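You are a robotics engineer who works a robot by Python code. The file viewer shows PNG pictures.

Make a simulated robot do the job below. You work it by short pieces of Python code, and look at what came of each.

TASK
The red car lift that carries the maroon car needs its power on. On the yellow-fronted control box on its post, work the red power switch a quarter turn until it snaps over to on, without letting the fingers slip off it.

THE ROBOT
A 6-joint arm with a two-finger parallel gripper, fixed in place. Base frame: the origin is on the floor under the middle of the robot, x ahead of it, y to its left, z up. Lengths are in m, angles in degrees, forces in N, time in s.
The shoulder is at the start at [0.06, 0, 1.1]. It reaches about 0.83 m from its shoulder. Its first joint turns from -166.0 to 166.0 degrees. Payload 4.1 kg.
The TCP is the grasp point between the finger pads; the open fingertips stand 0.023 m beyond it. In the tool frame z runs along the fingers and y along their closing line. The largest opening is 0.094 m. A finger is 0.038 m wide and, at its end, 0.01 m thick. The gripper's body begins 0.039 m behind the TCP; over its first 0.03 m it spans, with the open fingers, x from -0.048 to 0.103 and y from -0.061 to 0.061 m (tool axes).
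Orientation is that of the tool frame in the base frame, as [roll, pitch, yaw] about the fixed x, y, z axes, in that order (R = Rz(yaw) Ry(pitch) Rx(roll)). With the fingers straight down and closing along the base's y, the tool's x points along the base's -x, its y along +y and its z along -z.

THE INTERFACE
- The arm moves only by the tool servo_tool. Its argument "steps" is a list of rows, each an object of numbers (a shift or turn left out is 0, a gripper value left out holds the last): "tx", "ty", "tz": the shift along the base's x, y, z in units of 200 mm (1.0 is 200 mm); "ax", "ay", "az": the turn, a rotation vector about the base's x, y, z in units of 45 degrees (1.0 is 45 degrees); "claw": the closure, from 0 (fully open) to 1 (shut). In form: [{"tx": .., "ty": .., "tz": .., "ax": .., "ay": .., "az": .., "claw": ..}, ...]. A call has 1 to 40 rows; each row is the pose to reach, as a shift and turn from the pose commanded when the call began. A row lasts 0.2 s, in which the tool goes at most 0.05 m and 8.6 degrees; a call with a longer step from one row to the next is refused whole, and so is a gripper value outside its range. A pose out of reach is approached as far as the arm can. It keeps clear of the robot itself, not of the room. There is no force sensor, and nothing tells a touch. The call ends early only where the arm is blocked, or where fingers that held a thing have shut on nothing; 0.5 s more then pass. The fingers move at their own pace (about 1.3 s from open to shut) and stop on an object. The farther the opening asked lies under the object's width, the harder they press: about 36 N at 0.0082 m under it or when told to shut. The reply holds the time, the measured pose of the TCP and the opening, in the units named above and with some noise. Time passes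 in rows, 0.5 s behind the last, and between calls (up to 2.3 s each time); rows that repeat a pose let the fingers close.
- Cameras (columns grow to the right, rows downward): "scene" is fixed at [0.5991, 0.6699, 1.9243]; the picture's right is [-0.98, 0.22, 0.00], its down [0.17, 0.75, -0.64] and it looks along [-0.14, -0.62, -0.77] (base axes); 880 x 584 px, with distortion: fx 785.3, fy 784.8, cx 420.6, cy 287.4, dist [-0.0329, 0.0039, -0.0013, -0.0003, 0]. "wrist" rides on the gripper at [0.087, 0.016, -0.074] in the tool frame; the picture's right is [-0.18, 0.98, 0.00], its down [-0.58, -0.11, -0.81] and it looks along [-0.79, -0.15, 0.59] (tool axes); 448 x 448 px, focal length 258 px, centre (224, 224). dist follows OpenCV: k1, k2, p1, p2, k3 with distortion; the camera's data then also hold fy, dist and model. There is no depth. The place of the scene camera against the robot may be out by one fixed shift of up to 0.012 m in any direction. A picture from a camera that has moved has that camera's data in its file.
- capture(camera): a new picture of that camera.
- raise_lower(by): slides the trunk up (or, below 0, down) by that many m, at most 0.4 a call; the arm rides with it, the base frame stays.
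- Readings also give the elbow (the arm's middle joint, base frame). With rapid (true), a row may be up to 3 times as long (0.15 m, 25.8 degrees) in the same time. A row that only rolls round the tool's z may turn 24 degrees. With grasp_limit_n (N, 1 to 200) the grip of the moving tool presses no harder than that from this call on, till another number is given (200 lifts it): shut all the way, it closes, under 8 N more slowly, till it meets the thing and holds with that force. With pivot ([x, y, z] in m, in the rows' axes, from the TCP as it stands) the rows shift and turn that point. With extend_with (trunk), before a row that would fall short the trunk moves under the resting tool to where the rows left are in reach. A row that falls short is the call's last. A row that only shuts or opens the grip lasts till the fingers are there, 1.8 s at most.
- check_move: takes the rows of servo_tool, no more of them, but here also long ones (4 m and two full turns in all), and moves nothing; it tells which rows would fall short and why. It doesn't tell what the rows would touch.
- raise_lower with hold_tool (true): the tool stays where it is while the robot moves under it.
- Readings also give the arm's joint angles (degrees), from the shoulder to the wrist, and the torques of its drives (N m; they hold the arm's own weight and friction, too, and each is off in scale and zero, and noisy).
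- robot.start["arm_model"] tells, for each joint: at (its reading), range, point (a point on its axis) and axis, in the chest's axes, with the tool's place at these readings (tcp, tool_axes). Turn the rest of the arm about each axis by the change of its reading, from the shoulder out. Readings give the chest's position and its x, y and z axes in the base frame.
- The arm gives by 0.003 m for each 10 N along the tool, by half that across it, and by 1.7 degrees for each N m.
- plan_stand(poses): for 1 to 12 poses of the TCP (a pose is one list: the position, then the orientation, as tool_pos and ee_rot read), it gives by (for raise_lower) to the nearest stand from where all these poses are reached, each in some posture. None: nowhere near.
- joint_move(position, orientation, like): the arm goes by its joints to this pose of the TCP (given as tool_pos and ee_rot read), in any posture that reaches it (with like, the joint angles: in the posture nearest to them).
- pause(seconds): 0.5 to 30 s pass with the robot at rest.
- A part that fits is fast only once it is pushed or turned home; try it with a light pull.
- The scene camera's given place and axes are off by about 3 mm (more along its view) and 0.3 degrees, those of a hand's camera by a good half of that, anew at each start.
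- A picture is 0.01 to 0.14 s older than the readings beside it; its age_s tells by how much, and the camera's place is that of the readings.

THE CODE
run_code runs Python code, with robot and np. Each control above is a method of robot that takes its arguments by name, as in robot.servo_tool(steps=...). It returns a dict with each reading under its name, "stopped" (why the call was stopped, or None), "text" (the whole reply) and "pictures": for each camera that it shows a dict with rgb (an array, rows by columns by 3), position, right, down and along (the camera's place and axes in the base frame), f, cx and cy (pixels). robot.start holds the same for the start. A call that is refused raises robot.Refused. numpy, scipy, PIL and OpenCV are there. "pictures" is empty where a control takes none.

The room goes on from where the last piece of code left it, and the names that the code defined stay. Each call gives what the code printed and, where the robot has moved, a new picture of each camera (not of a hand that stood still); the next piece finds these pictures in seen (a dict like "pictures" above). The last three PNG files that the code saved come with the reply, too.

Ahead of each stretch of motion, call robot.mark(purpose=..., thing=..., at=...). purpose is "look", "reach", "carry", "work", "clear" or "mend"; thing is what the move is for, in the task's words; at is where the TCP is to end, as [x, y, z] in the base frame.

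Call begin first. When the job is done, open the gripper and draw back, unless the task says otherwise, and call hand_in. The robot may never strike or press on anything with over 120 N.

Request:
begin()

```text
The code runs in /workdir/runs/start0.
t: 0.0
tool_pos: [0.2983, -0.0233, 1.4095]
ee_rot: [180.0, 0.2, -180.0]
width: 0.094
joint angles: [5.4, -16.0, 0.0, 80.7, 0.0, 115.2, -5.4]
joint torques: [0.06, -3.17, 0.07, -6.43, 0.0, 0.06, -0.03]
elbow: [0.0109, 0.0052, 1.4118]
trunk travel left (down, up): [-0.53, 0.06]
chest position: [-0.0006, -0.0003, 1.1015]
chest axes: [[1.0, -0.0002, 0.0], [0.0002, 1.0, -0.0001], [0.0, 0.0001, 1.0]]
at 0 s; pictures: scene, wrist
```

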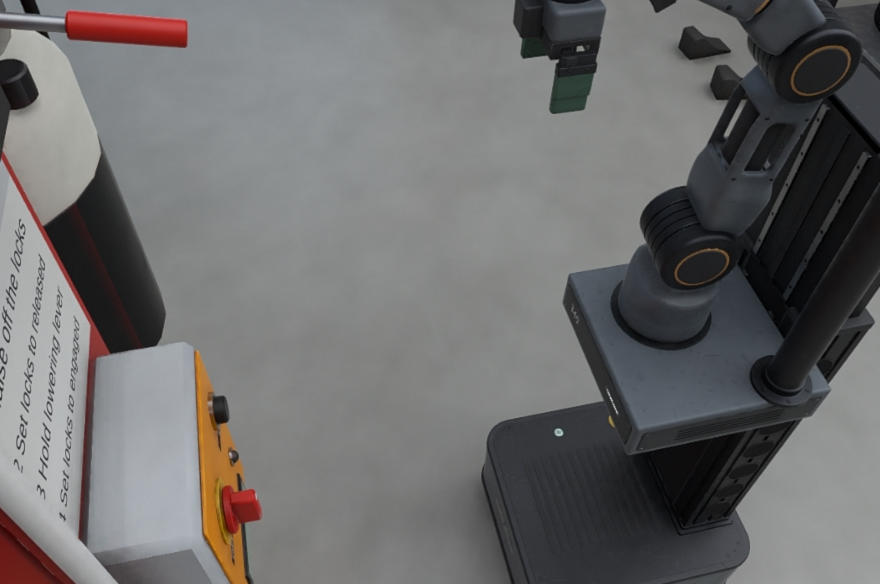

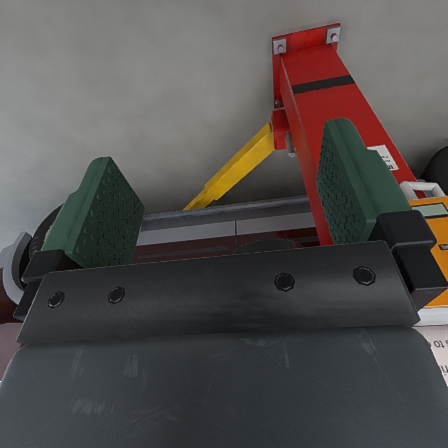

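```python
import numpy as np, cv2
from PIL import Image
st=robot.start
print({k:v for k,v in st.items() if k not in('pictures',)})
for c,p in st['pictures'].items():
    print(c,{k:v for k,v in p.items() if k!='rgb'})
im=st['pictures']['scene']['rgb']
Image.fromarray(im[320:584,130:330]).resize((800,1056),Image.BICUBIC).save('a.png')
im=st['pictures']['wrist']['rgb']
Image.fromarray(im).resize((1120,1120),Image.BICUBIC).save('b.png')
```

```text
{'stopped': None, 'text': 't: 0.0\ntool_pos: [0.2983, -0.0233, 1.4095]\nee_rot: [180.0, 0.2, -180.0]\nwidth: 0.094\njoint angles: [5.4, -16.0, 0.0, 80.7, 0.0, 115.2, -5.4]\njoint torques: [0.06, -3.17, 0.07, -6.43, 0.0, 0.06, -0.03]\nelbow: [0.0109, 0.0052, 1.4118]\ntrunk travel left (down, up): [-0.53, 0.06]\nchest position: [-0.0006, -0.0003, 1.1015]\nchest axes: [[1.0, -0.0002, 0.0], [0.0002, 1.0, -0.0001], [0.0, 0.0001, 1.0]]', 't': 0.0, 'tool_pos': [0.2983, -0.0233, 1.4095], 'ee_rot': [180.0, 0.2, -180.0], 'width': 0.094, 'joint angles': [5.4, -16.0, 0.0, 80.7, 0.0, 115.2, -5.4], 'joint torques': [0.06, -3.17, 0.07, -6.43, 0.0, 0.06, -0.03], 'elbow': [0.0109, 0.0052, 1.4118], 'trunk travel left (down, up)': [-0.53, 0.06], 'chest position': [-0.0006, -0.0003, 1.1015], 'chest axes': [[1.0, -0.0002, 0.0], [0.0002, 1.0, -0.0001], [0.0, 0.0001, 1.0]], 'arm_model': {'at': [5.38, -16.03, 0.0, 80.65, -0.01, 115.16, -5.38], 'range': [[-164.0, 164.0], [-84.0, 118.0], [0.0, 0.0], [2.0, 147.0], [-164.0, 164.0], [-115.0, 115.0], [-172.0, 172.0]], 'point': [[0.06, -0.0001, -0.1608], [0.06, -0.0001, 0.0001], [0.0343, 0.0024, 0.0901], [0.0089, 0.0047, 0.3101], [0.0904, -0.0029, 0.389], [0.2965, -0.0223, 0.4872], [0.2967, -0.0224, 0.4172]], 'axis': [[0.0, 0.0001, -1.0], [0.0937, 0.9956, 0.0001], [0.0, 0.0, 0.0], [0.0937, 0.9956, 0.0001], [0.8996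, -0.0847, 0.4285], [0.0938, 0.9956, 0.0], [0.0036, -0.0004, -1.0]], 'slides': [False, False, False, False, False, False, False], 'tcp': [0.2971, -0.0224, 0.3102], 'tool_axes': [[-1.0, 0.0, -0.0036], [0.0, 1.0, -0.0004], [0.0036, -0.0004, -1.0]]}}
scene {'position': array([0.5991, 0.6699, 1.9243]), 'right': array([-0.9758,  0.2185,  0.    ]), 'down': array([ 0.1686,  0.7531, -0.636 ]), 'along': array([-0.139 , -0.6206, -0.7717]), 'f': 785.3, 'cx': 420.6, 'cy': 287.4, 'fy': 784.8, 'dist': array([-0.0329,  0.0039, -0.0013, -0.0003,  0.    ]), 'model': 'radial', 'age_s': 0.11}
wrist {'position': array([ 0.2099, -0.0055,  1.4838]), 'right': array([ 1.844e-01,  9.829e-01, -1.000e-04]), 'down': array([ 0.5786, -0.1085,  0.8084]), 'along': array([ 0.7946, -0.1491, -0.5886]), 'f': 257.7, 'cx': 224.0, 'cy': 224.0, 'age_s': 0.126}
at 0 s; pictures: a.png, b.png
```

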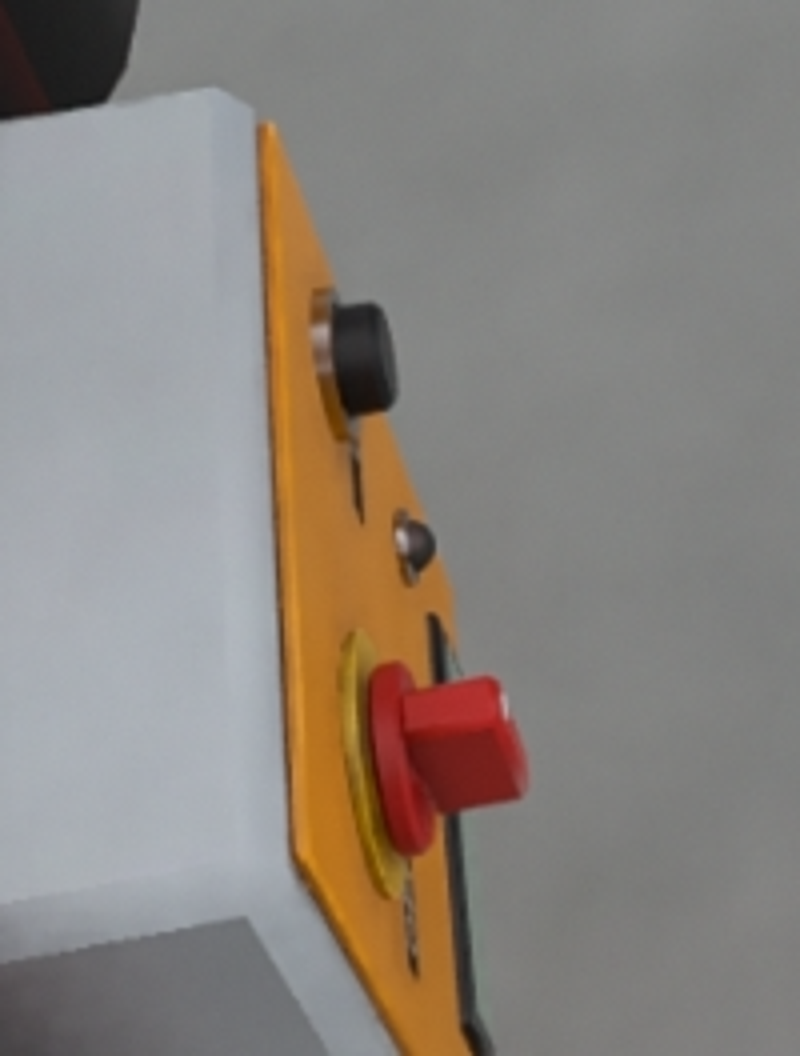

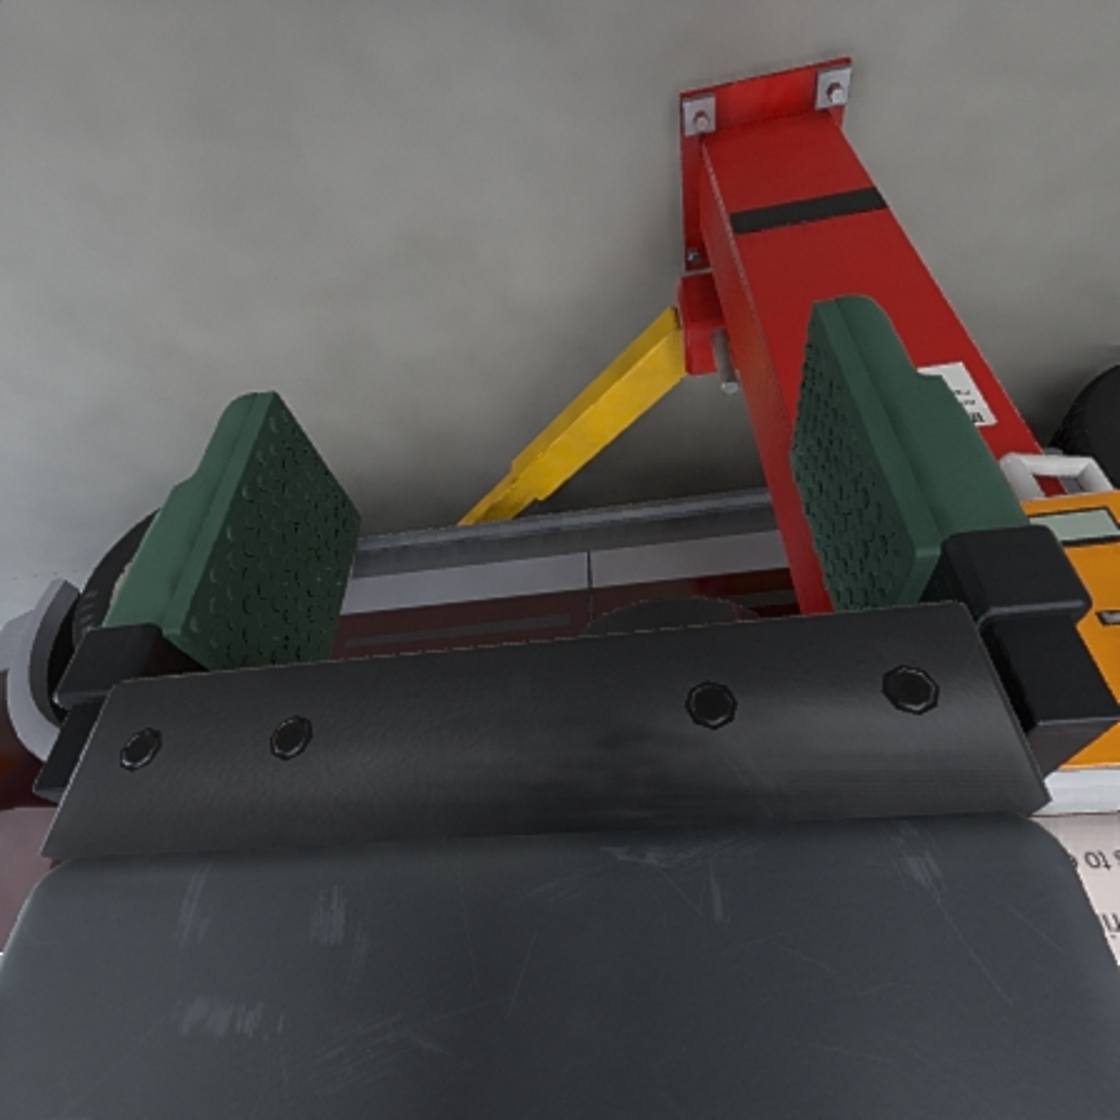

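```python
from scipy.spatial.transform import Rotation as Rot
def ray(p,u,v):
    if 'dist' in p:
        K=np.array([[p['f'],0,p['cx']],[0,p.get('fy',p['f']),p['cy']],[0,0,1]])
        x,y=cv2.undistortPoints(np.array([[[u,v]]],float),K,np.array(p['dist'],float))[0,0]
    else:
        x=(u-p['cx'])/p['f'];y=(v-p['cy'])/p['f']
    d=np.array(p['along'])+x*np.array(p['right'])+y*np.array(p['down'])
    return np.array(p['position']),d/np.linalg.norm(d)
def proj(p,X):
    d=np.array(X)-p['position']; c=np.array([d@p['right'],d@p['down'],d@p['along']])
    K=np.array([[p['f'],0,p['cx']],[0,p.get('fy',p['f']),p['cy']],[0,0,1]])
    return cv2.projectPoints(c[None],np.zeros(3),np.zeros(3),K,np.array(p.get('dist',np.zeros(5)),float))[0][0,0]
def atz(p,u,v,z):
    o,d=ray(p,u,v); return o+d*(z-o[2])/d[2]
S=st['pictures']['scene'];W0=st['pictures']['wrist']
for z in [1.2,1.25,1.3,1.35,1.4,1.45]:
    a=atz(S,130+268/4,320+124/4,z);b=atz(S,130+300/4,320+855/4,z)
    c=atz(W0,1060/2.5,769/2.5,z);d=atz(W0,1118/2.5,763/2.5,z)
    print(z,a.round(3),b.round(3),np.linalg.norm(a-b).round(3),np.degrees(np.arctan2(*(b-a)[[1,0]])).round(1),c.round(3),d.round(3))
print('base plate',atz(W0,681/2.5,94/2.5,0.01),atz(W0,851/2.5,58/2.5,0.01), atz(W0,703/2.5,139/2.5,0.02),atz(W0,830/2.5,111/2.5,0.02))
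ims=[robot.capture(camera='scene')['pictures']['scene']['rgb'].astype(float) for i in range(6)]
Sav=np.mean(ims,0).astype(np.uint8)
Image.fromarray(Sav[440:584,190:300]).resize((880,1152),Image.LANCZOS).save('a.png')
Image.fromarray(Sav[0:584,0:330]).resize((660,1168),Image.LANCZOS).save('c.png')
Image.fromarray(W0['rgb'][150:400,340:448]).rotate(180).resize((540,1250),Image.LANCZOS).save('b.png')
```

```text
1.2 [0.734 0.123 1.2  ] [0.736 0.34  1.2  ] 0.217 89.5 [1.188 0.497 1.2  ] [1.176 0.562 1.2  ]
1.25 [0.725 0.161 1.25 ] [0.727 0.363 1.25 ] 0.202 89.5 [1.016 0.409 1.25 ] [1.006 0.462 1.25 ]
1.3 [0.715 0.199 1.3  ] [0.717 0.386 1.3  ] 0.187 89.5 [0.844 0.32  1.3  ] [0.835 0.362 1.3  ]
1.35 [0.706 0.236 1.35 ] [0.708 0.408 1.35 ] 0.172 89.5 [0.671 0.232 1.35 ] [0.665 0.262 1.35 ]
1.4 [0.697 0.274 1.4  ] [0.698 0.431 1.4  ] 0.157 89.5 [0.499 0.143 1.4  ] [0.495 0.162 1.4  ]
1.45 [0.687 0.312 1.45 ] [0.689 0.454 1.45 ] 0.142 89.5 [0.326 0.054 1.45 ] [0.325 0.062 1.45 ]
base plate [0.72578777 0.13767075 0.01      ] [0.72639878 0.45338163 0.01      ] [0.80941025 0.17794491 0.02      ] [0.80535215 0.42452942 0.02      ]
at 0 s; pictures: a.png, c.png, b.png
```

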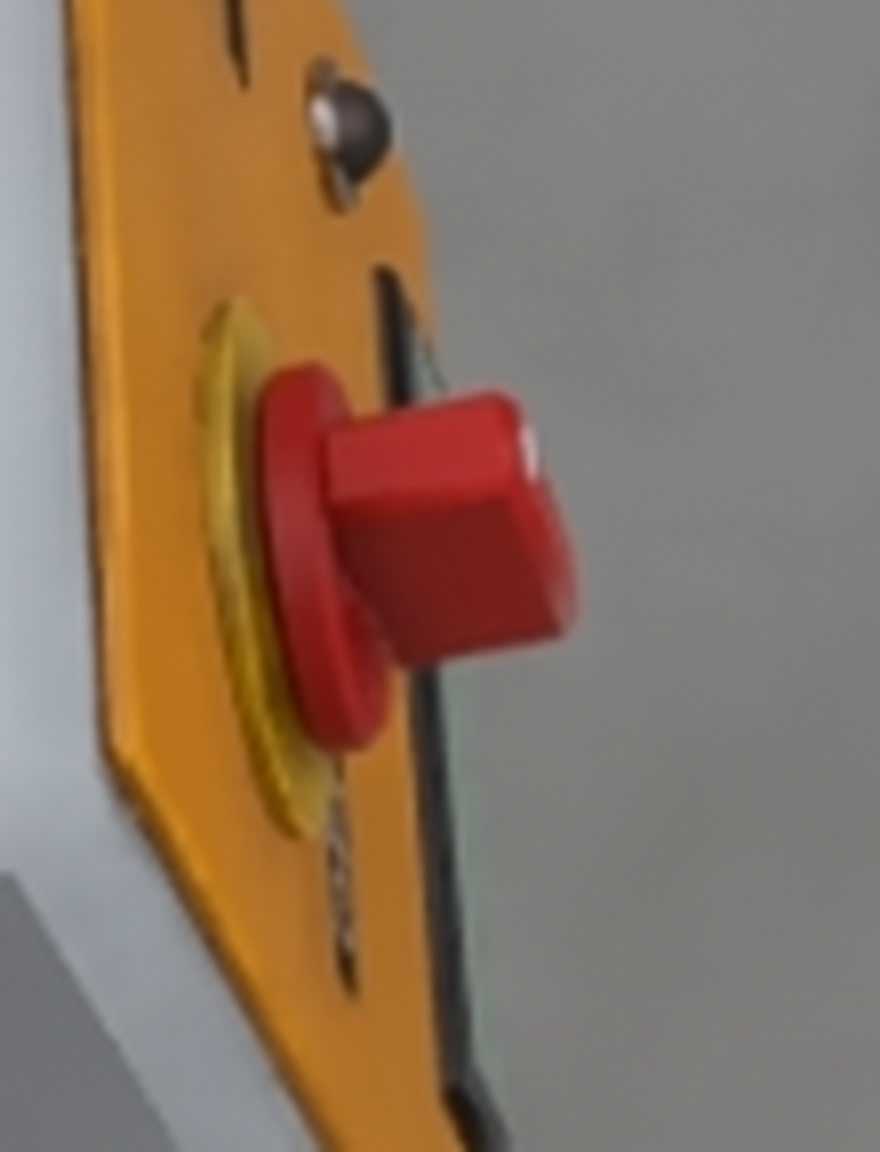

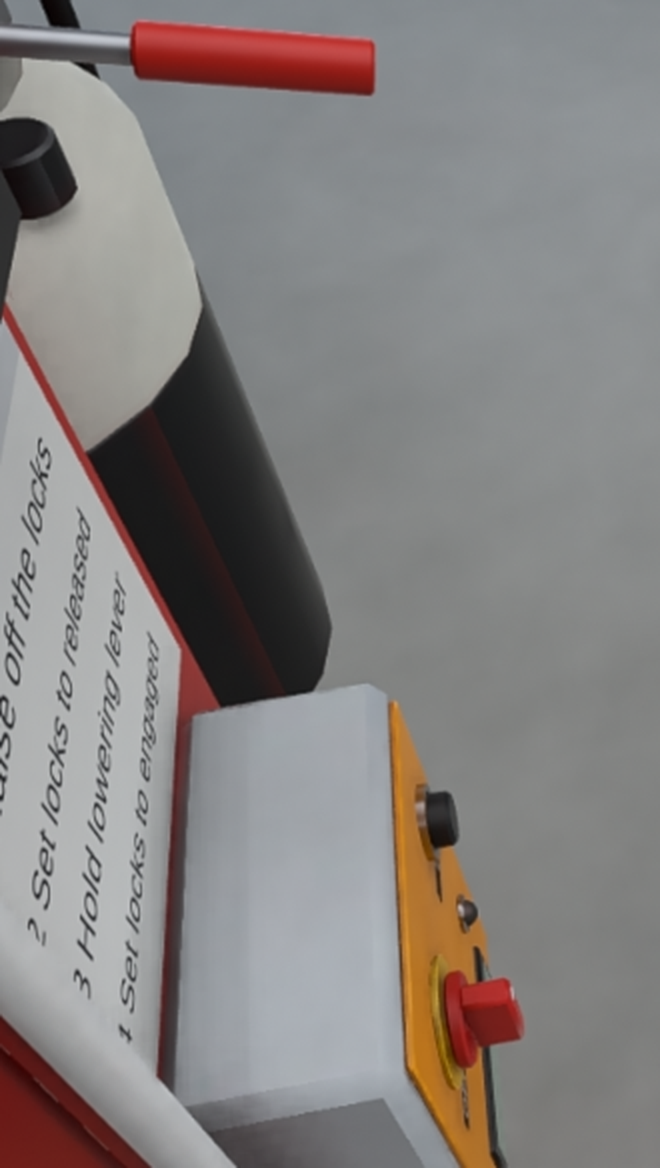

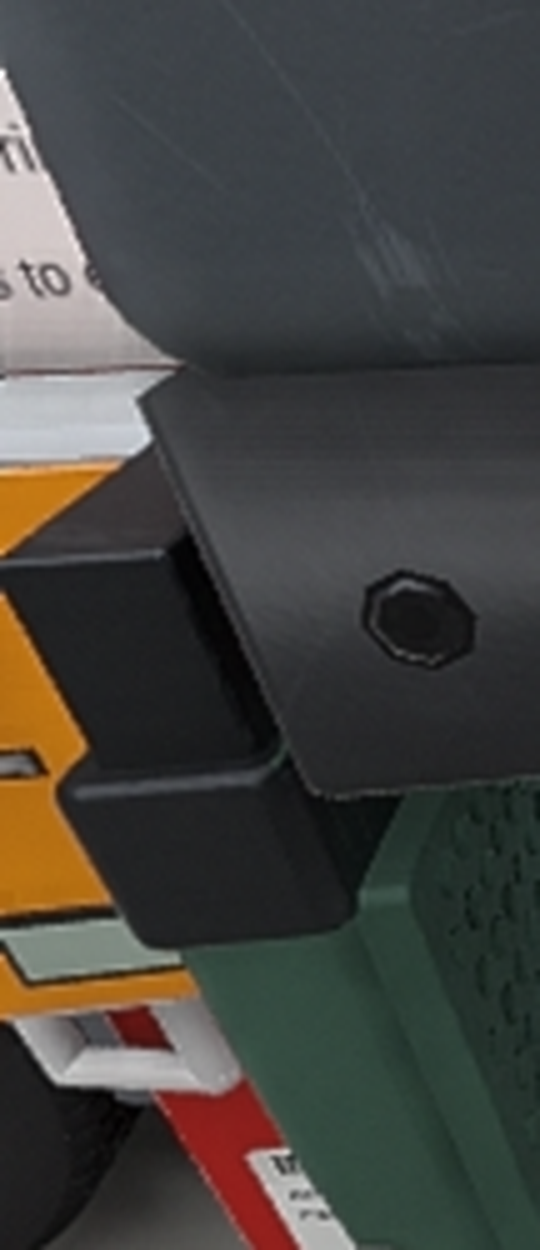

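```python
def atx(p,u,v,x):
    o,d=ray(p,u,v); return o+d*(x-o[0])/d[0]
for xp in [0.704,0.708,0.712]:
    print(xp,'disc',atx(S,190+265/8,440+570/8,xp-0.002).round(3), 'bar top root',atx(S,190+330/8,440+470/8,xp-0.012).round(3),'top edge',atx(S,197,351,xp).round(3),atx(S,205,533.7,xp).round(3))
am=st['arm_model']
def fk(q,chest=None):
    chest=np.array(st['chest position']) if chest is None else np.array(chest)
    T=np.eye(4)
    for i in range(7):
        ax=np.array(am['axis'][i]); 
        if np.linalg.norm(ax)<.5: continue
        R=Rot.from_rotvec(ax/np.linalg.norm(ax)*np.radians(q[i]-am['at'][i])).as_matrix();p=np.array(am['point'][i])
        M=np.eye(4);M[:3,:3]=R;M[:3,3]=p-R@p;T=T@M
    return T[:3,:3]@am['tcp']+T[:3,3]+chest, T[:3,:3]@np.array(am['tool_axes']).T
from scipy.optimize import least_squares
def ik(P,R,q0,chest=None):
    idx=[0,1,3,4,5,6]
    def f(x):
        q=np.zeros(7);q[idx]=x;p,r=fk(q,chest)
        return np.r_[(p-P)*5,Rot.from_matrix(r@R.T).as_rotvec()]
    s=least_squares(f,np.array(q0,float)[idx]);q=np.zeros(7);q[idx]=s.x
    return q,s.cost
R0=Rot.from_euler('xyz',st['ee_rot'],degrees=True);P0=np.array(st['tool_pos'])
Rg=Rot.from_matrix(np.array([[0,0,-1],[0,1,0],[1,0,0]]).T)
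Pg=np.array([0.57,0.35,1.28])
q=st['joint angles']
rv=(Rg*R0.inv()).as_rotvec()
for s in np.linspace(0,1,11):
    q,c=ik(P0+(Pg-P0)*s,(Rot.from_rotvec(rv*s)*R0).as_matrix(),q);print(round(s,1),q.round(1),round(c,6))
q,c=ik(np.array([0.675,0.35,1.28]),Rg.as_matrix(),q);print(q.round(1),c)
for a in (-90,90):
    print(a,ik(np.array([0.675,0.35,1.28]),(Rot.from_euler('x',a,degrees=True)*Rg).as_matrix(),q))
```

```text
0.704 disc [0.702 0.367 1.295] bar top root [0.692 0.365 1.311] top edge [0.704 0.245 1.361] [0.704 0.417 1.369]
0.708 disc [0.706 0.355 1.271] bar top root [0.696 0.352 1.285] top edge [0.708 0.228 1.34 ] [0.708 0.408 1.348]
0.712 disc [0.71  0.343 1.246] bar top root [0.7   0.339 1.258] top edge [0.712 0.212 1.318] [0.712 0.398 1.327]
0.0 [  5.5 -15.9   0.   81.    0.  114.7  -5.5] 0.0
0.1 [ -3.5 -17.6   0.   85.3  -0.6 103.1   3.3] 0.0
0.2 [-12.3 -18.3   0.   89.6  -3.8  91.   11.6] 0.0
0.3 [-20.4 -18.    0.   93.6  -9.3  78.8  20.1] 0.0
0.4 [-27.5 -16.3   0.   97.1 -17.2  67.2  29.6] 0.0
0.5 [-33.3 -13.2   0.   99.8 -27.7  56.6  41. ] 0.0
0.6 [-37.9  -8.6   0.  101.3 -41.8  48.2  55.4] 0.0
0.7 [-41.3  -2.5   0.  101.3 -59.6  43.   73. ] 0.0
0.8 [-43.7   5.    0.   99.4 -79.1  42.1  91.8] 0.0
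0.9 [-45.4  13.7   0.   95.3 -96.4  45.  108. ] 0.0
1.0 [ -46.4   23.6    0.    88.5 -109.7   50.3  119.3] 0.0
[ -38.6   39.1    0.    64.  -105.8   40.4  110.4] 3.430116641306006e-21
-90 (array([ -38.60636271,   39.11737871,    0.        ,   63.95109954,
       -105.81165448,   40.43073645,   20.40388818]), np.float64(4.325403710350114e-16))
90 (array([ -38.60872091,   39.12408841,    0.        ,   63.95448194,
       -105.82178121,   40.43569747,  200.41789405]), np.float64(5.15808679847228e-16))
at 0 s; pictures: none, as the robot has not moved
```

```python
Ru=Rot.from_matrix(np.array([[0,0,1],[0,-1,0],[1,0,0]]).T)
Ps=np.array([0.595,0.352,1.272])
qs,c=ik(Ps,Ru.as_matrix(),[-46,24,0,88,-110,50,-60]);print(qs.round(1),c)
q0=np.array(st['joint angles'])
for s in np.linspace(0,1,11):
    p,r=fk(q0+(qs-q0)*s);print(round(s,1),p.round(3),r[:,2].round(2),r[:,0].round(2))
print(Ru.as_euler('xyz',degrees=True))
e=[180,-90,0];print(Rot.from_euler('xyz',e,degrees=True).as_matrix().round(2))
print(robot.plan_stand(poses=[list(Ps)+e,[0.675,0.352,1.265]+e]+[[0.675,0.352,1.265]+list((Rot.from_euler('x',a,degrees=True)*Ru).as_euler('xyz',degrees=True)) for a in (-90,-45,45,90)])['text'])
```

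```text
[ -44.5   27.5    0.    84.  -110.5   48.4  -60.6] 1.0532694073072326e-22
0.0 [ 0.297 -0.023  1.411] [ 0. -0. -1.] [-1. -0. -0.]
0.1 [ 0.34  -0.035  1.393] [ 0.03 -0.18 -0.98] [-0.99 -0.12 -0.01]
0.2 [ 0.383 -0.04   1.379] [ 0.08 -0.36 -0.93] [-0.96 -0.27  0.02]
0.3 [ 0.427 -0.036  1.369] [ 0.16 -0.52 -0.84] [-0.9  -0.42  0.09]
0.4 [ 0.471 -0.021  1.362] [ 0.28 -0.65 -0.71] [-0.8  -0.57  0.2 ]
0.5 [0.514 0.008 1.357] [ 0.42 -0.71 -0.56] [-0.66 -0.67  0.35]
0.6 [0.552 0.053 1.351] [ 0.58 -0.71 -0.4 ] [-0.48 -0.7   0.53]
0.7 [0.583 0.112 1.343] [ 0.74 -0.62 -0.25] [-0.3  -0.64  0.7 ]
0.8 [0.603 0.184 1.328] [ 0.88 -0.47 -0.12] [-0.14 -0.5   0.86]
0.9 [0.608 0.266 1.305] [ 0.97 -0.25 -0.04] [-0.03 -0.27  0.96]
1.0 [0.595 0.352 1.272] [ 1. -0. -0.] [ 0. -0.  1.]
[180. -90.   0.]
[[ 0. -0.  1.]
 [ 0. -1. -0.]
 [ 1.  0. -0.]]
by: 0.0
at 0 s; pictures: scene, wrist
```

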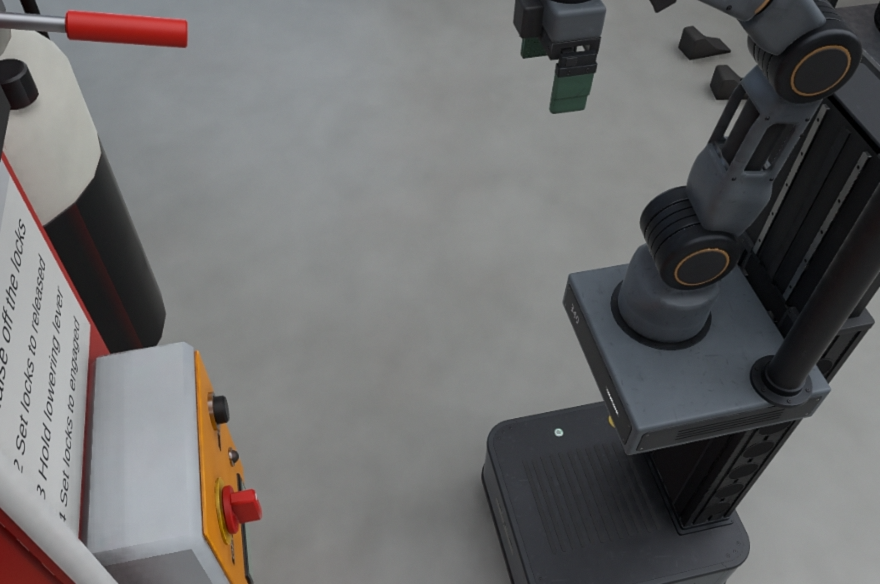

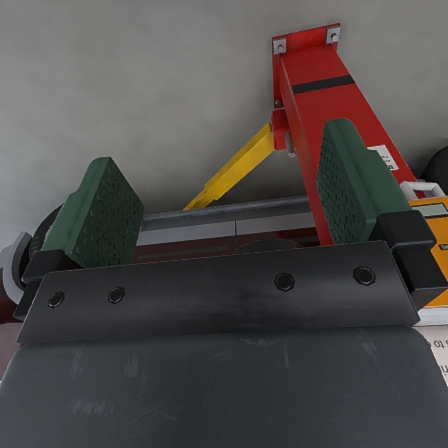

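```python
from scipy.spatial.transform import Slerp
def row(P,R,Pc,Rc,claw=None):
    t=(np.array(P)-Pc)/0.2; a=np.degrees((R*Rc.inv()).as_rotvec())/45
    r=dict(tx=float(t[0]),ty=float(t[1]),tz=float(t[2]),ax=float(a[0]),ay=float(a[1]),az=float(a[2]))
    if claw is not None:r['claw']=float(claw)
    return r
def ease(n,ramp=0.2):
    t=(np.arange(n)+.5)/n; v=np.minimum(1,np.minimum(t,1-t)/ramp); return np.cumsum(v)/v.sum()
Rmid=Rot.from_matrix(fk((q0+qs)/2)[1]); rm=(Rmid*R0.inv()).as_rotvec()
rv=(Ru*R0.inv()).as_rotvec(); print(np.degrees(rm),np.degrees(rv))
if rv@rm<0: rv=rv-2*np.pi*rv/np.linalg.norm(rv)
rows=[];q=q0
for s in ease(27,0.18):
    P=P0+(Ps-P0)*s;R=Rot.from_rotvec(rv*s)*R0
    r=row(P,R,P0,R0,0.45*s); a=np.degrees(rv*s)/45; r.update(ax=float(a[0]),ay=float(a[1]),az=float(a[2]))
    rows.append(r);q,c=ik(P,R.as_matrix(),q);print(round(s,2),q.round(1))
print(robot.check_move(steps=rows)['text'])
```

```text
[-58.12599005  -2.67388429  51.11517991] [ 1.27501171e+02  1.56143901e-14 -1.27056883e+02]
0.0 [  4.6 -15.8   0.   81.   -0.6 114.5  -5.5]
0.02 [  2.  -15.5   0.   81.2  -2.6 113.9  -5.5]
0.04 [ -2.1 -14.8   0.   81.3  -5.8 113.1  -5.5]
0.07 [ -7.5 -13.6   0.   81.5 -10.2 112.   -5.8]
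0.12 [-13.7 -11.9   0.   81.7 -15.7 110.9  -6.7]
0.16 [-19.6  -9.8   0.   81.9 -21.5 109.7  -8.1]
0.21 [-24.8  -7.5   0.   82.1 -27.1 108.6 -10. ]
0.25 [-29.2  -5.1   0.   82.3 -32.4 107.4 -12.3]
0.3 [-33.   -2.7   0.   82.6 -37.6 105.9 -15. ]
0.34 [-36.2  -0.3   0.   82.9 -42.7 104.3 -17.9]
0.39 [-39.    2.1   0.   83.3 -47.6 102.4 -20.9]
0.43 [-41.3   4.4   0.   83.7 -52.4 100.2 -24. ]
0.48 [-43.3   6.7   0.   84.2 -57.1  97.8 -27.2]
0.52 [-44.9   8.8   0.   84.7 -61.8  95.  -30.4]
0.57 [-46.1  10.8   0.   85.3 -66.4  92.  -33.6]
0.61 [-47.1  12.7   0.   85.9 -70.9  88.6 -36.6]
0.66 [-47.7  14.6   0.   86.5 -75.5  85.  -39.7]
0.7 [-48.1  16.3   0.   87.  -80.   81.1 -42.6]
0.75 [-48.2  18.    0.   87.4 -84.6  76.9 -45.5]
0.79 [-48.   19.6   0.   87.6 -89.2  72.4 -48.3]
0.84 [-47.6  21.2   0.   87.6 -93.9  67.7 -51. ]
0.88 [-47.   22.9   0.   87.2 -98.6  62.7 -53.7]
0.93 [ -46.2   24.4    0.    86.5 -102.9   57.8  -56.2]
0.96 [ -45.5   25.7    0.    85.6 -106.2   53.8  -58.1]
0.98 [ -44.9   26.7    0.    84.8 -108.6   50.9  -59.5]
1.0 [ -44.6   27.3    0.    84.2 -110.    49.   -60.4]
1.0 [ -44.5   27.5    0.    84.  -110.5   48.4  -60.6]
every row is in reach
at 0 s; pictures: scene, wrist
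```

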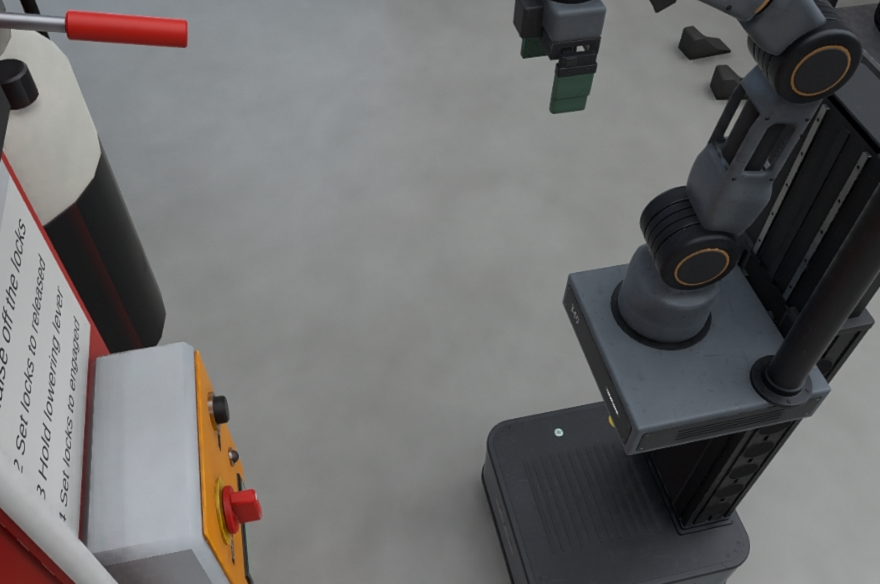

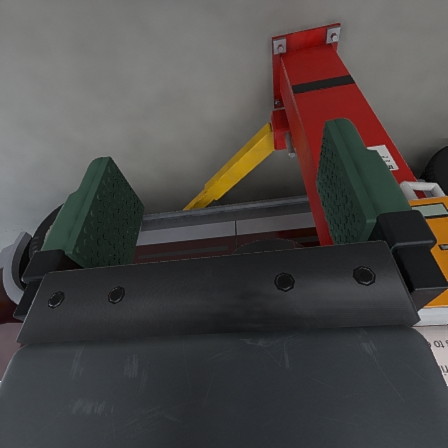

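```python
robot.mark(purpose='reach',thing='red power switch',at=[float(x) for x in Ps])
r1=robot.servo_tool(steps=rows);print(r1['text'])
def avg(cam,n=5):
    rs=[robot.capture(camera=cam) for i in range(n)]
    ps=[r['pictures'][cam] for r in rs]
    p=dict(ps[-1]);p['rgb']=np.mean([x['rgb'].astype(float) for x in ps],0).round().astype(np.uint8)
    for k in('position','right','down','along'):p[k]=np.mean([x[k] for x in ps],0)
    return p,rs
W1,rs=avg('wrist');S1,_=avg('scene')
print(rs[-1]['text']);print({k:v for k,v in W1.items() if k!='rgb'})
Image.fromarray(W1['rgb']).resize((1120,1120),Image.LANCZOS).save('b.png')
```

```text
t: 5.8
tool_pos: [0.5939, 0.3521, 1.2719]
ee_rot: [-62.1, -89.8, -117.9]
width: 0.052
joint angles: [-44.6, 27.3, 0.0, 84.0, -110.3, 48.6, -60.7]
joint torques: [0.06, -16.13, 0.02, -8.0, -0.83, 0.54, 0.02]
elbow: [0.1822, 0.124, 1.3591]
joints allow a turn about the tool's z of: [230.0, -110.0]
trunk travel left (down, up): [-0.53, 0.06]
chest position: [-0.0005, -0.0003, 1.1015]
chest axes: [[1.0, 0.0, -0.0001], [0.0, 1.0, -0.0001], [0.0001, 0.0001, 1.0]]
taken
{'position': array([0.5188, 0.3343, 1.3586]), 'right': array([-0.0024, -0.9827, -0.1849]), 'down': array([-0.8062,  0.1114, -0.5811]), 'along': array([ 0.5917,  0.1477, -0.7925]), 'f': 257.7, 'cx': 224.0, 'cy': 224.0, 'age_s': 0.116}
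at 6 s; pictures: scene, wrist, b.png
```

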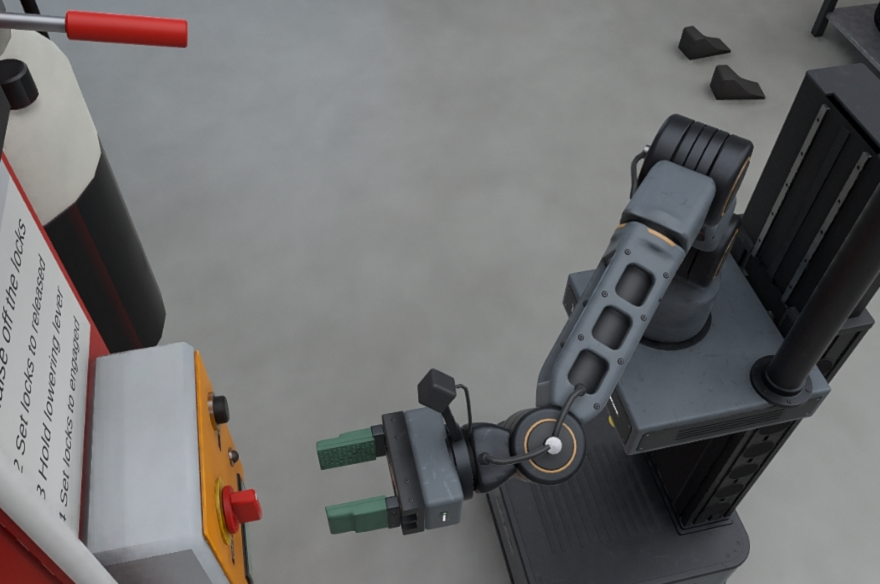

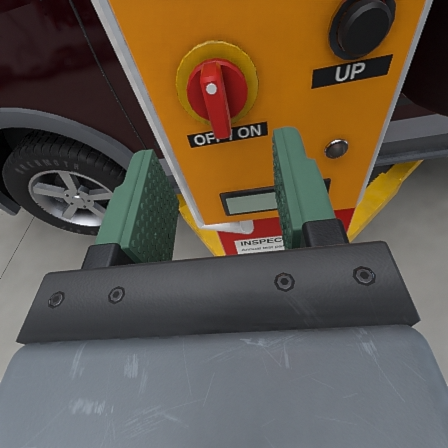

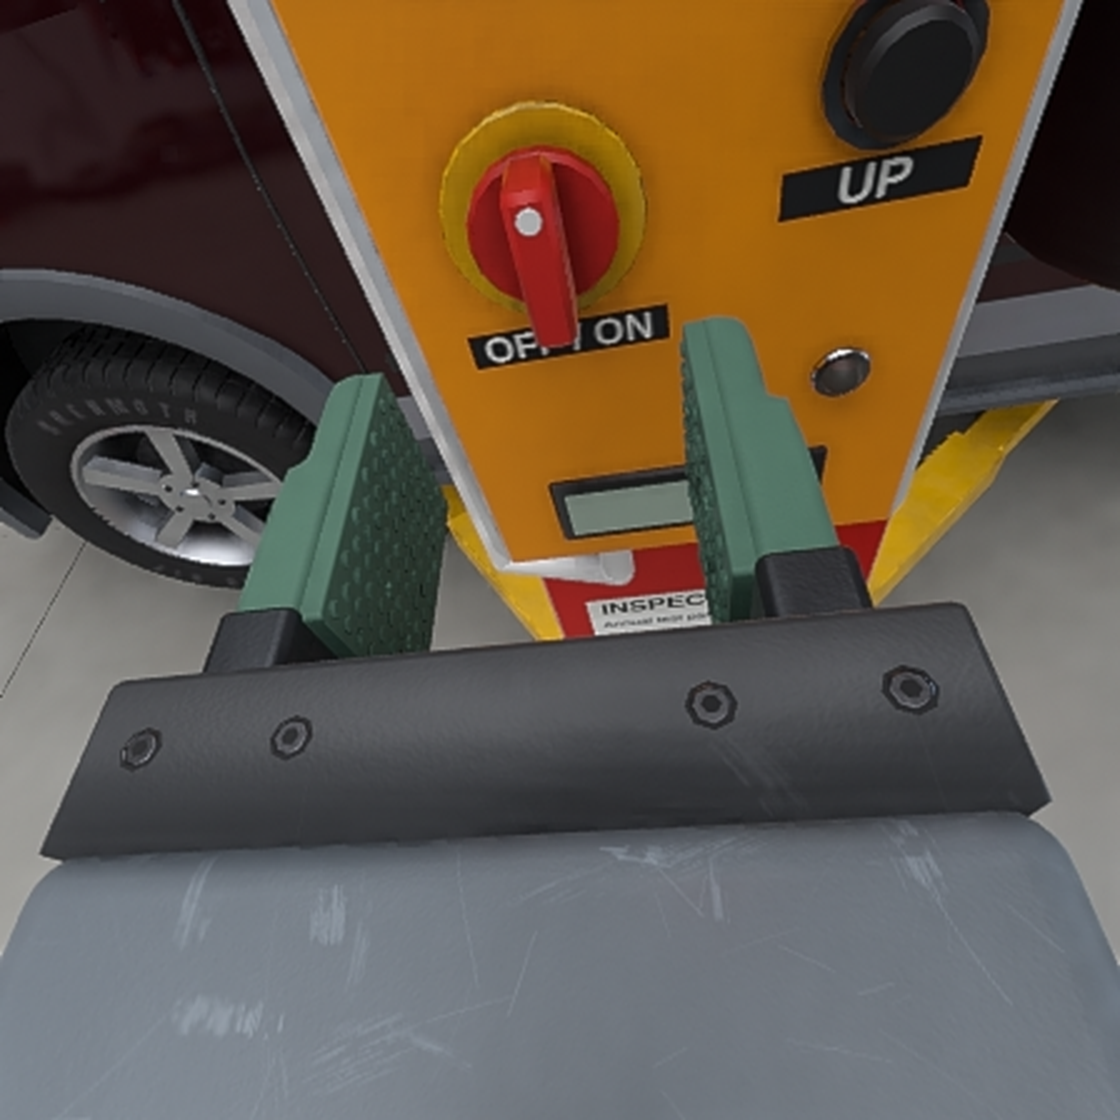

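```python
def crop(im,x0,y0,x1,y1,k,name):
    Image.fromarray(im[y0:y1,x0:x1]).resize(((x1-x0)*k,(y1-y0)*k),Image.BICUBIC).save(name)
crop(W1['rgb'],160,30,280,160,8,'a.png')
crop(S1['rgb'],300,400,440,550,7,'b.png')
def tri(obs):
    A=np.zeros((3,3));b=np.zeros(3);rs=[ray(*o) for o in obs]
    for o,d in rs:
        M=np.eye(3)-np.outer(d,d);A+=M;b+=M@o
    X=np.linalg.solve(A,b);return X.round(4),[round(float(np.linalg.norm(np.cross(X-o,d))),4) for o,d in rs]
print('dot',tri([(S,190+528/8,440+447/8),(W1,528/2.5,221/2.5)]))
print('lamp',tri([(S,190+345/8,440+132/8),(W1,841/2.5,372/2.5)]))
print('up',tri([(S,130+385/4,320+357/4),(W1,915/2.5,75/2.5)]))
print('disc',tri([(S,190+270/8,440+570/8),(W1,544/2.5,215/2.5)]))
# rectified front view
def rect(p,x,yc,zc,h,n=1000):
    yy,zz=np.meshgrid(np.linspace(yc+h,yc-h,n),np.linspace(zc+h,zc-h,n))
    d=np.stack([np.full_like(yy,x),yy,zz],-1)-p['position']
    u=p['cx']+p['f']*(d@p['right'])/(d@p['along'])-.5;v=p['cy']+p['f']*(d@p['down'])/(d@p['along'])-.5
    return cv2.remap(p['rgb'],u.astype('f'),v.astype('f'),cv2.INTER_CUBIC)
Image.fromarray(rect(W1,0.708,0.32,1.2,0.15)).save('c.png')
```

```text
dot (array([0.6744, 0.3549, 1.2859]), [0.0006, 0.0006])
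lamp (array([0.7035, 0.2643, 1.2012]), [0.0001, 0.0001])
up (array([0.6931, 0.2649, 1.292 ]), [0.0002, 0.0002])
disc (array([0.7054, 0.3551, 1.2715]), [0.0003, 0.0003])
at 6 s; pictures: a.png, b.png, c.png
```

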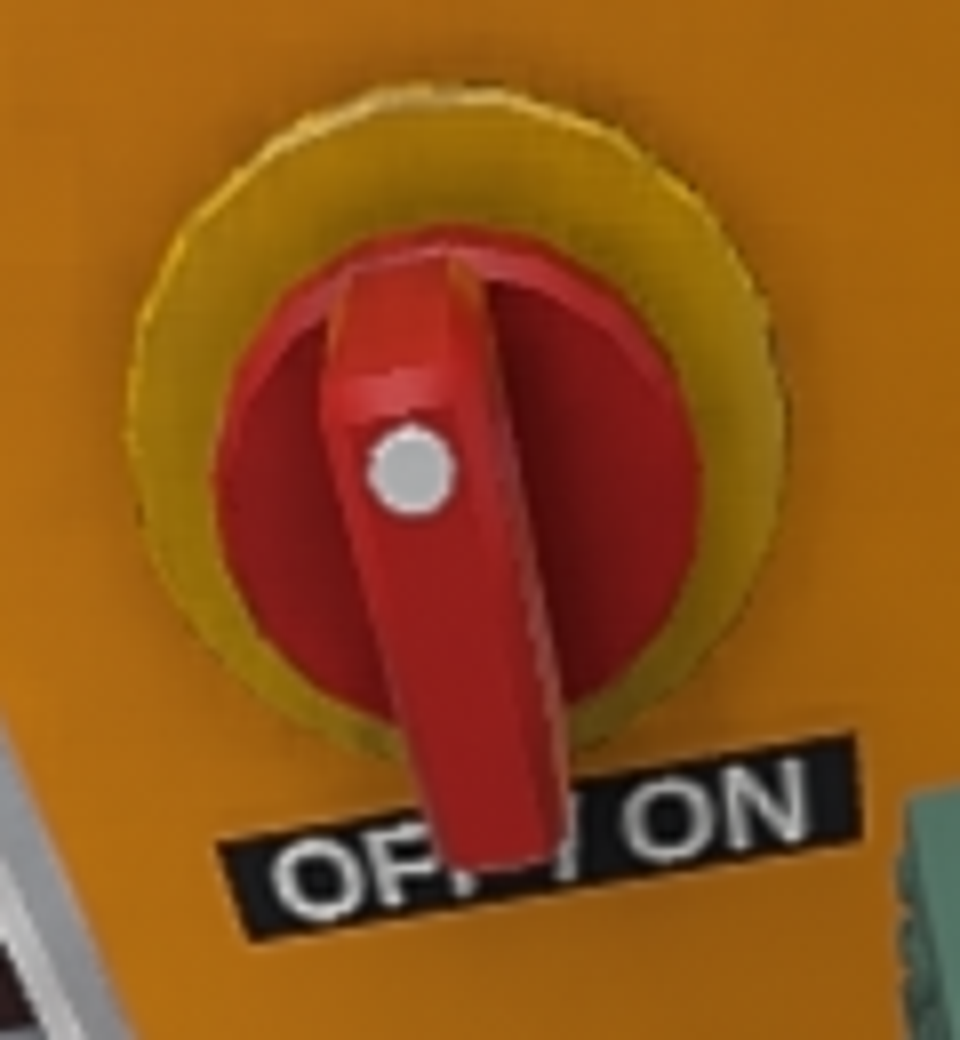

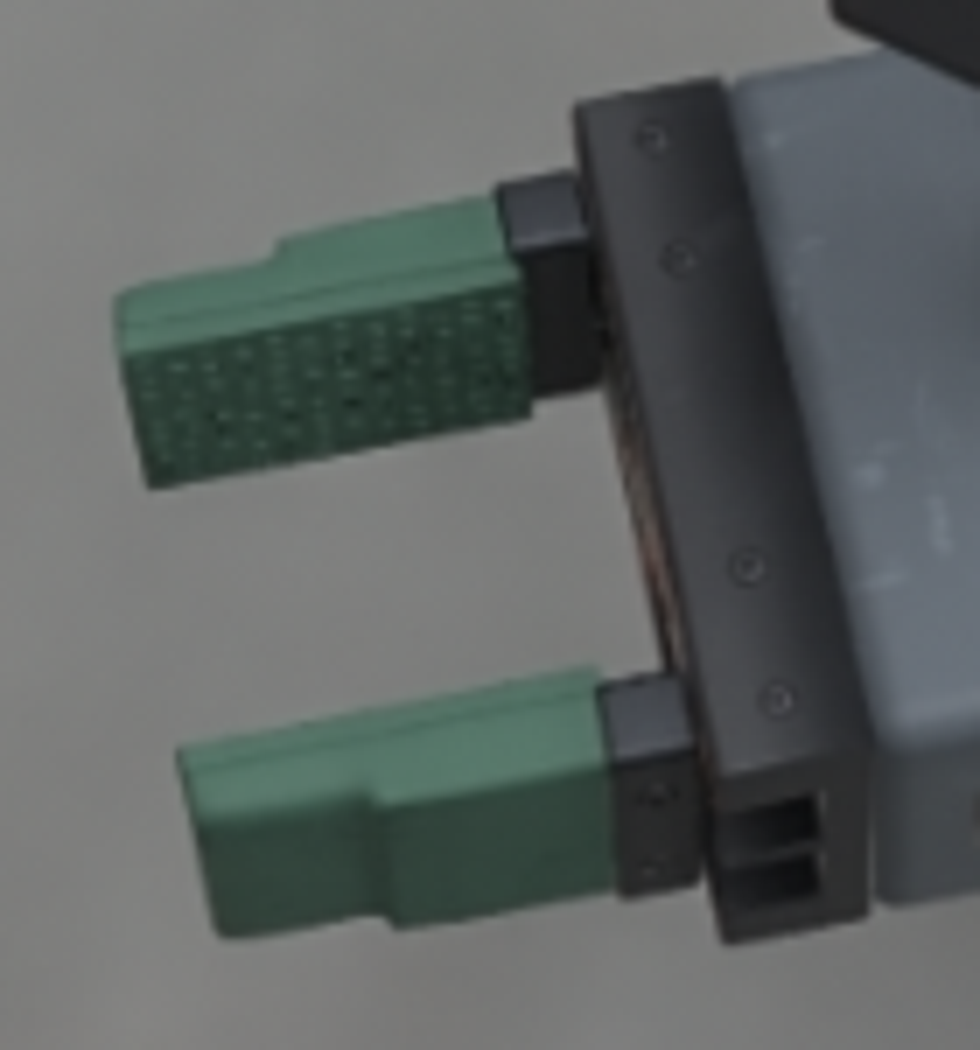

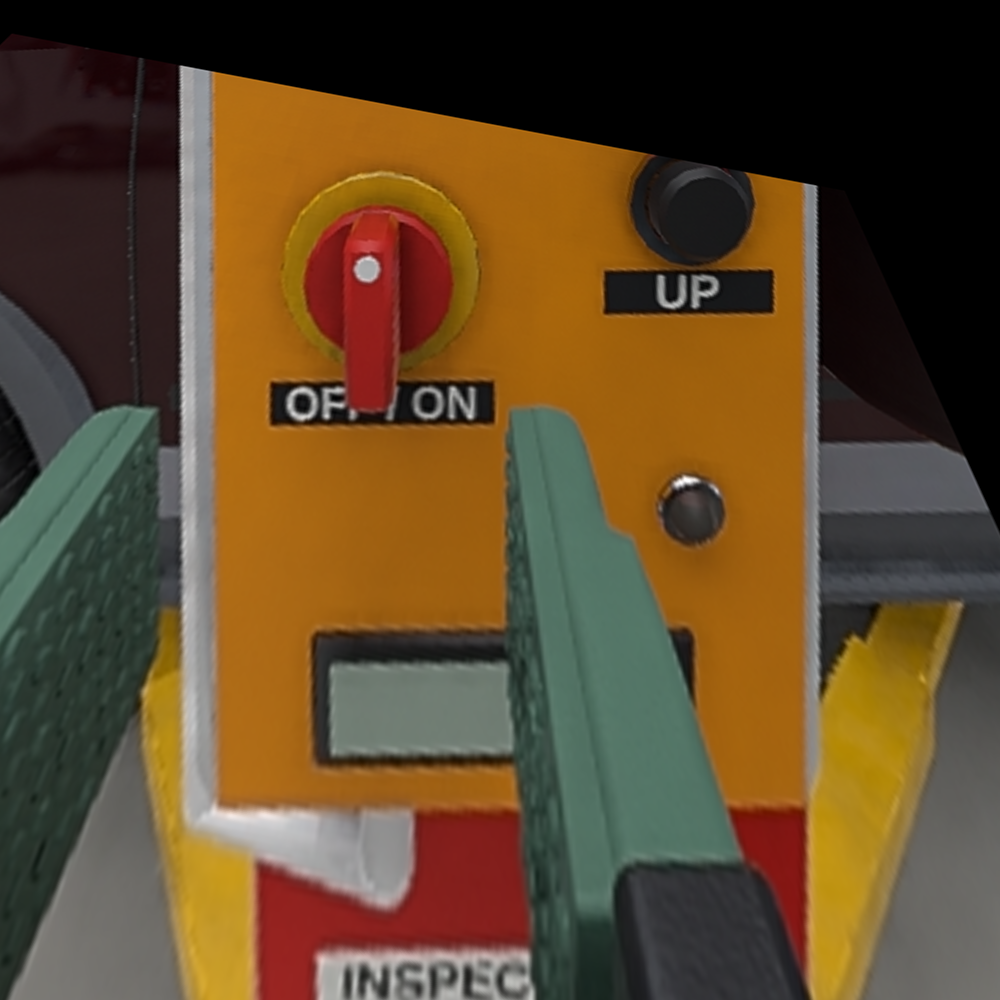

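```python
Pt=np.array([0.5943,0.352,1.272])
for nm,(dy,dz),sp,wp in [('R top',(-.026,.019),(121,352),(684,322)),('R bot',(-.026,-.019),(149,490),None),('L top',(.026,.019),(177,750),(384,372)),('L bot',(.026,-.019),None,(448,503)),('L out bot',(.036,-.019),(220,942),None)]:
    X=Pt+[0.023,dy,dz]
    print(nm,X.round(4),'scene',((proj(S1,X)-[300,400])*7).round(),sp,'wrist',(proj(W1,X)*2.5).round(),wp)
    if sp and wp: print('   ',tri([(S1,300+sp[0]/7,400+sp[1]/7),(W1,wp[0]/2.5,wp[1]/2.5)]))
for sp,wp in [((651,136),(910,689)),((678,259),(711,705)),((748,567),(291,737)),((778,699),(140,749))]:
    print(tri([(S1,300+sp[0]/7,400+sp[1]/7),(W1,wp[0]/2.5,wp[1]/2.5)]))
def aty(p,u,v,y):
    o,d=ray(p,u,v); return o+d*(y-o[1])/d[1]
for nm,(u,v) in dict(root_top=(332,515),root_bot=(400,668),front_top=(520,480),front_bot=(575,635)).items():
    print(nm,aty(S,190+u/8,440+v/8,0.362).round(4))
print('red disc',atx(W1,160+215/8,30+500/8,0.697),atx(W1,160+702/8,30+480/8,0.697))
print('bar',atx(W1,160+370/8,30+620/8,0.677),atx(W1,160+520/8,30+595/8,0.677),atx(W1,160+500/8,30+870/8,0.675),atx(W1,160+395/8,30+385/8,0.676))
```

```text
R top [0.6173 0.326  1.291 ] scene [116. 362.] (121, 352) wrist [679. 321.] (684, 322)
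    (array([0.6164, 0.3251, 1.2913]), [0.0001, 0.0001])
R bot [0.6173 0.326  1.253 ] scene [145. 497.] (149, 490) wrist [686. 473.] None
L top [0.6173 0.378  1.291 ] scene [175. 737.] (177, 750) wrist [393. 368.] (384, 372)
    (array([0.6172, 0.3798, 1.2907]), [0.0002, 0.0002])
L bot [0.6173 0.378  1.253 ] scene [203. 862.] None wrist [457. 503.] (448, 503)
L out bot [0.6173 0.388  1.253 ] scene [215. 936.] (220, 942) wrist [416. 508.] None
(array([0.5447, 0.3123, 1.2976]), [0.0, 0.0])
(array([0.5448, 0.3306, 1.2973]), [0.0001, 0.0001])
(array([0.5448, 0.3748, 1.2982]), [0.0003, 0.0003])
(array([0.5447, 0.3927, 1.2985]), [0.0005, 0.0005])
root_top [0.6946 0.362  1.295 ]
root_bot [0.6947 0.362  1.2544]
front_top [0.6748 0.362  1.2944]
front_bot [0.6754 0.362  1.2538]
red disc [0.697      0.37557631 1.27525052] [0.697      0.33416013 1.26914164]
bar [0.677      0.36159925 1.27306525] [0.677      0.34939632 1.27286626] [0.675      0.35551106 1.24956938] [0.676      0.35535761 1.29065293]
at 6 s; pictures: none, as the robot has not moved
```

```python
I=Rot.identity();Z=np.zeros(3)
d=np.array([0.075,0.003,-0.0013])
robot.mark(purpose='reach',thing='red power switch',at=[0.669,0.355,1.2705])
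r2=robot.servo_tool(steps=[row(d*s,I,Z,I,0.45+0.17*s) for s in ease(7,0.35)]);print(r2['text'])
W2,_=avg('wrist');S2,_=avg('scene')
Image.fromarray(W2['rgb']).resize((1120,1120),Image.LANCZOS).save('b.png')
crop(S2['rgb'],190,430,330,570,7,'a.png')
print('dot predicted',proj(W2,[0.6744,0.3549,1.2859])*2.5)
```

```text
t: 7.5
tool_pos: [0.6687, 0.357, 1.2707]
ee_rot: [-87.2, -89.8, -93.0]
width: 0.0356
joint angles: [-39.5, 39.2, 0.0, 64.9, -106.4, 41.8, -68.3]
joint torques: [0.2, -18.27, 0.0, -8.28, -0.81, 0.38, 0.02]
elbow: [0.2348, 0.145, 1.3189]
joints allow a turn about the tool's z of: [240.0, -100.0]
trunk travel left (down, up): [-0.53, 0.06]
chest position: [-0.0006, -0.0003, 1.1015]
chest axes: [[1.0, 0.0, 0.0], [0.0, 1.0, -0.0001], [0.0, 0.0001, 1.0]]
dot predicted [551.72929281 436.08993401]
at 8 s; pictures: scene, wrist, b.png, a.png
```

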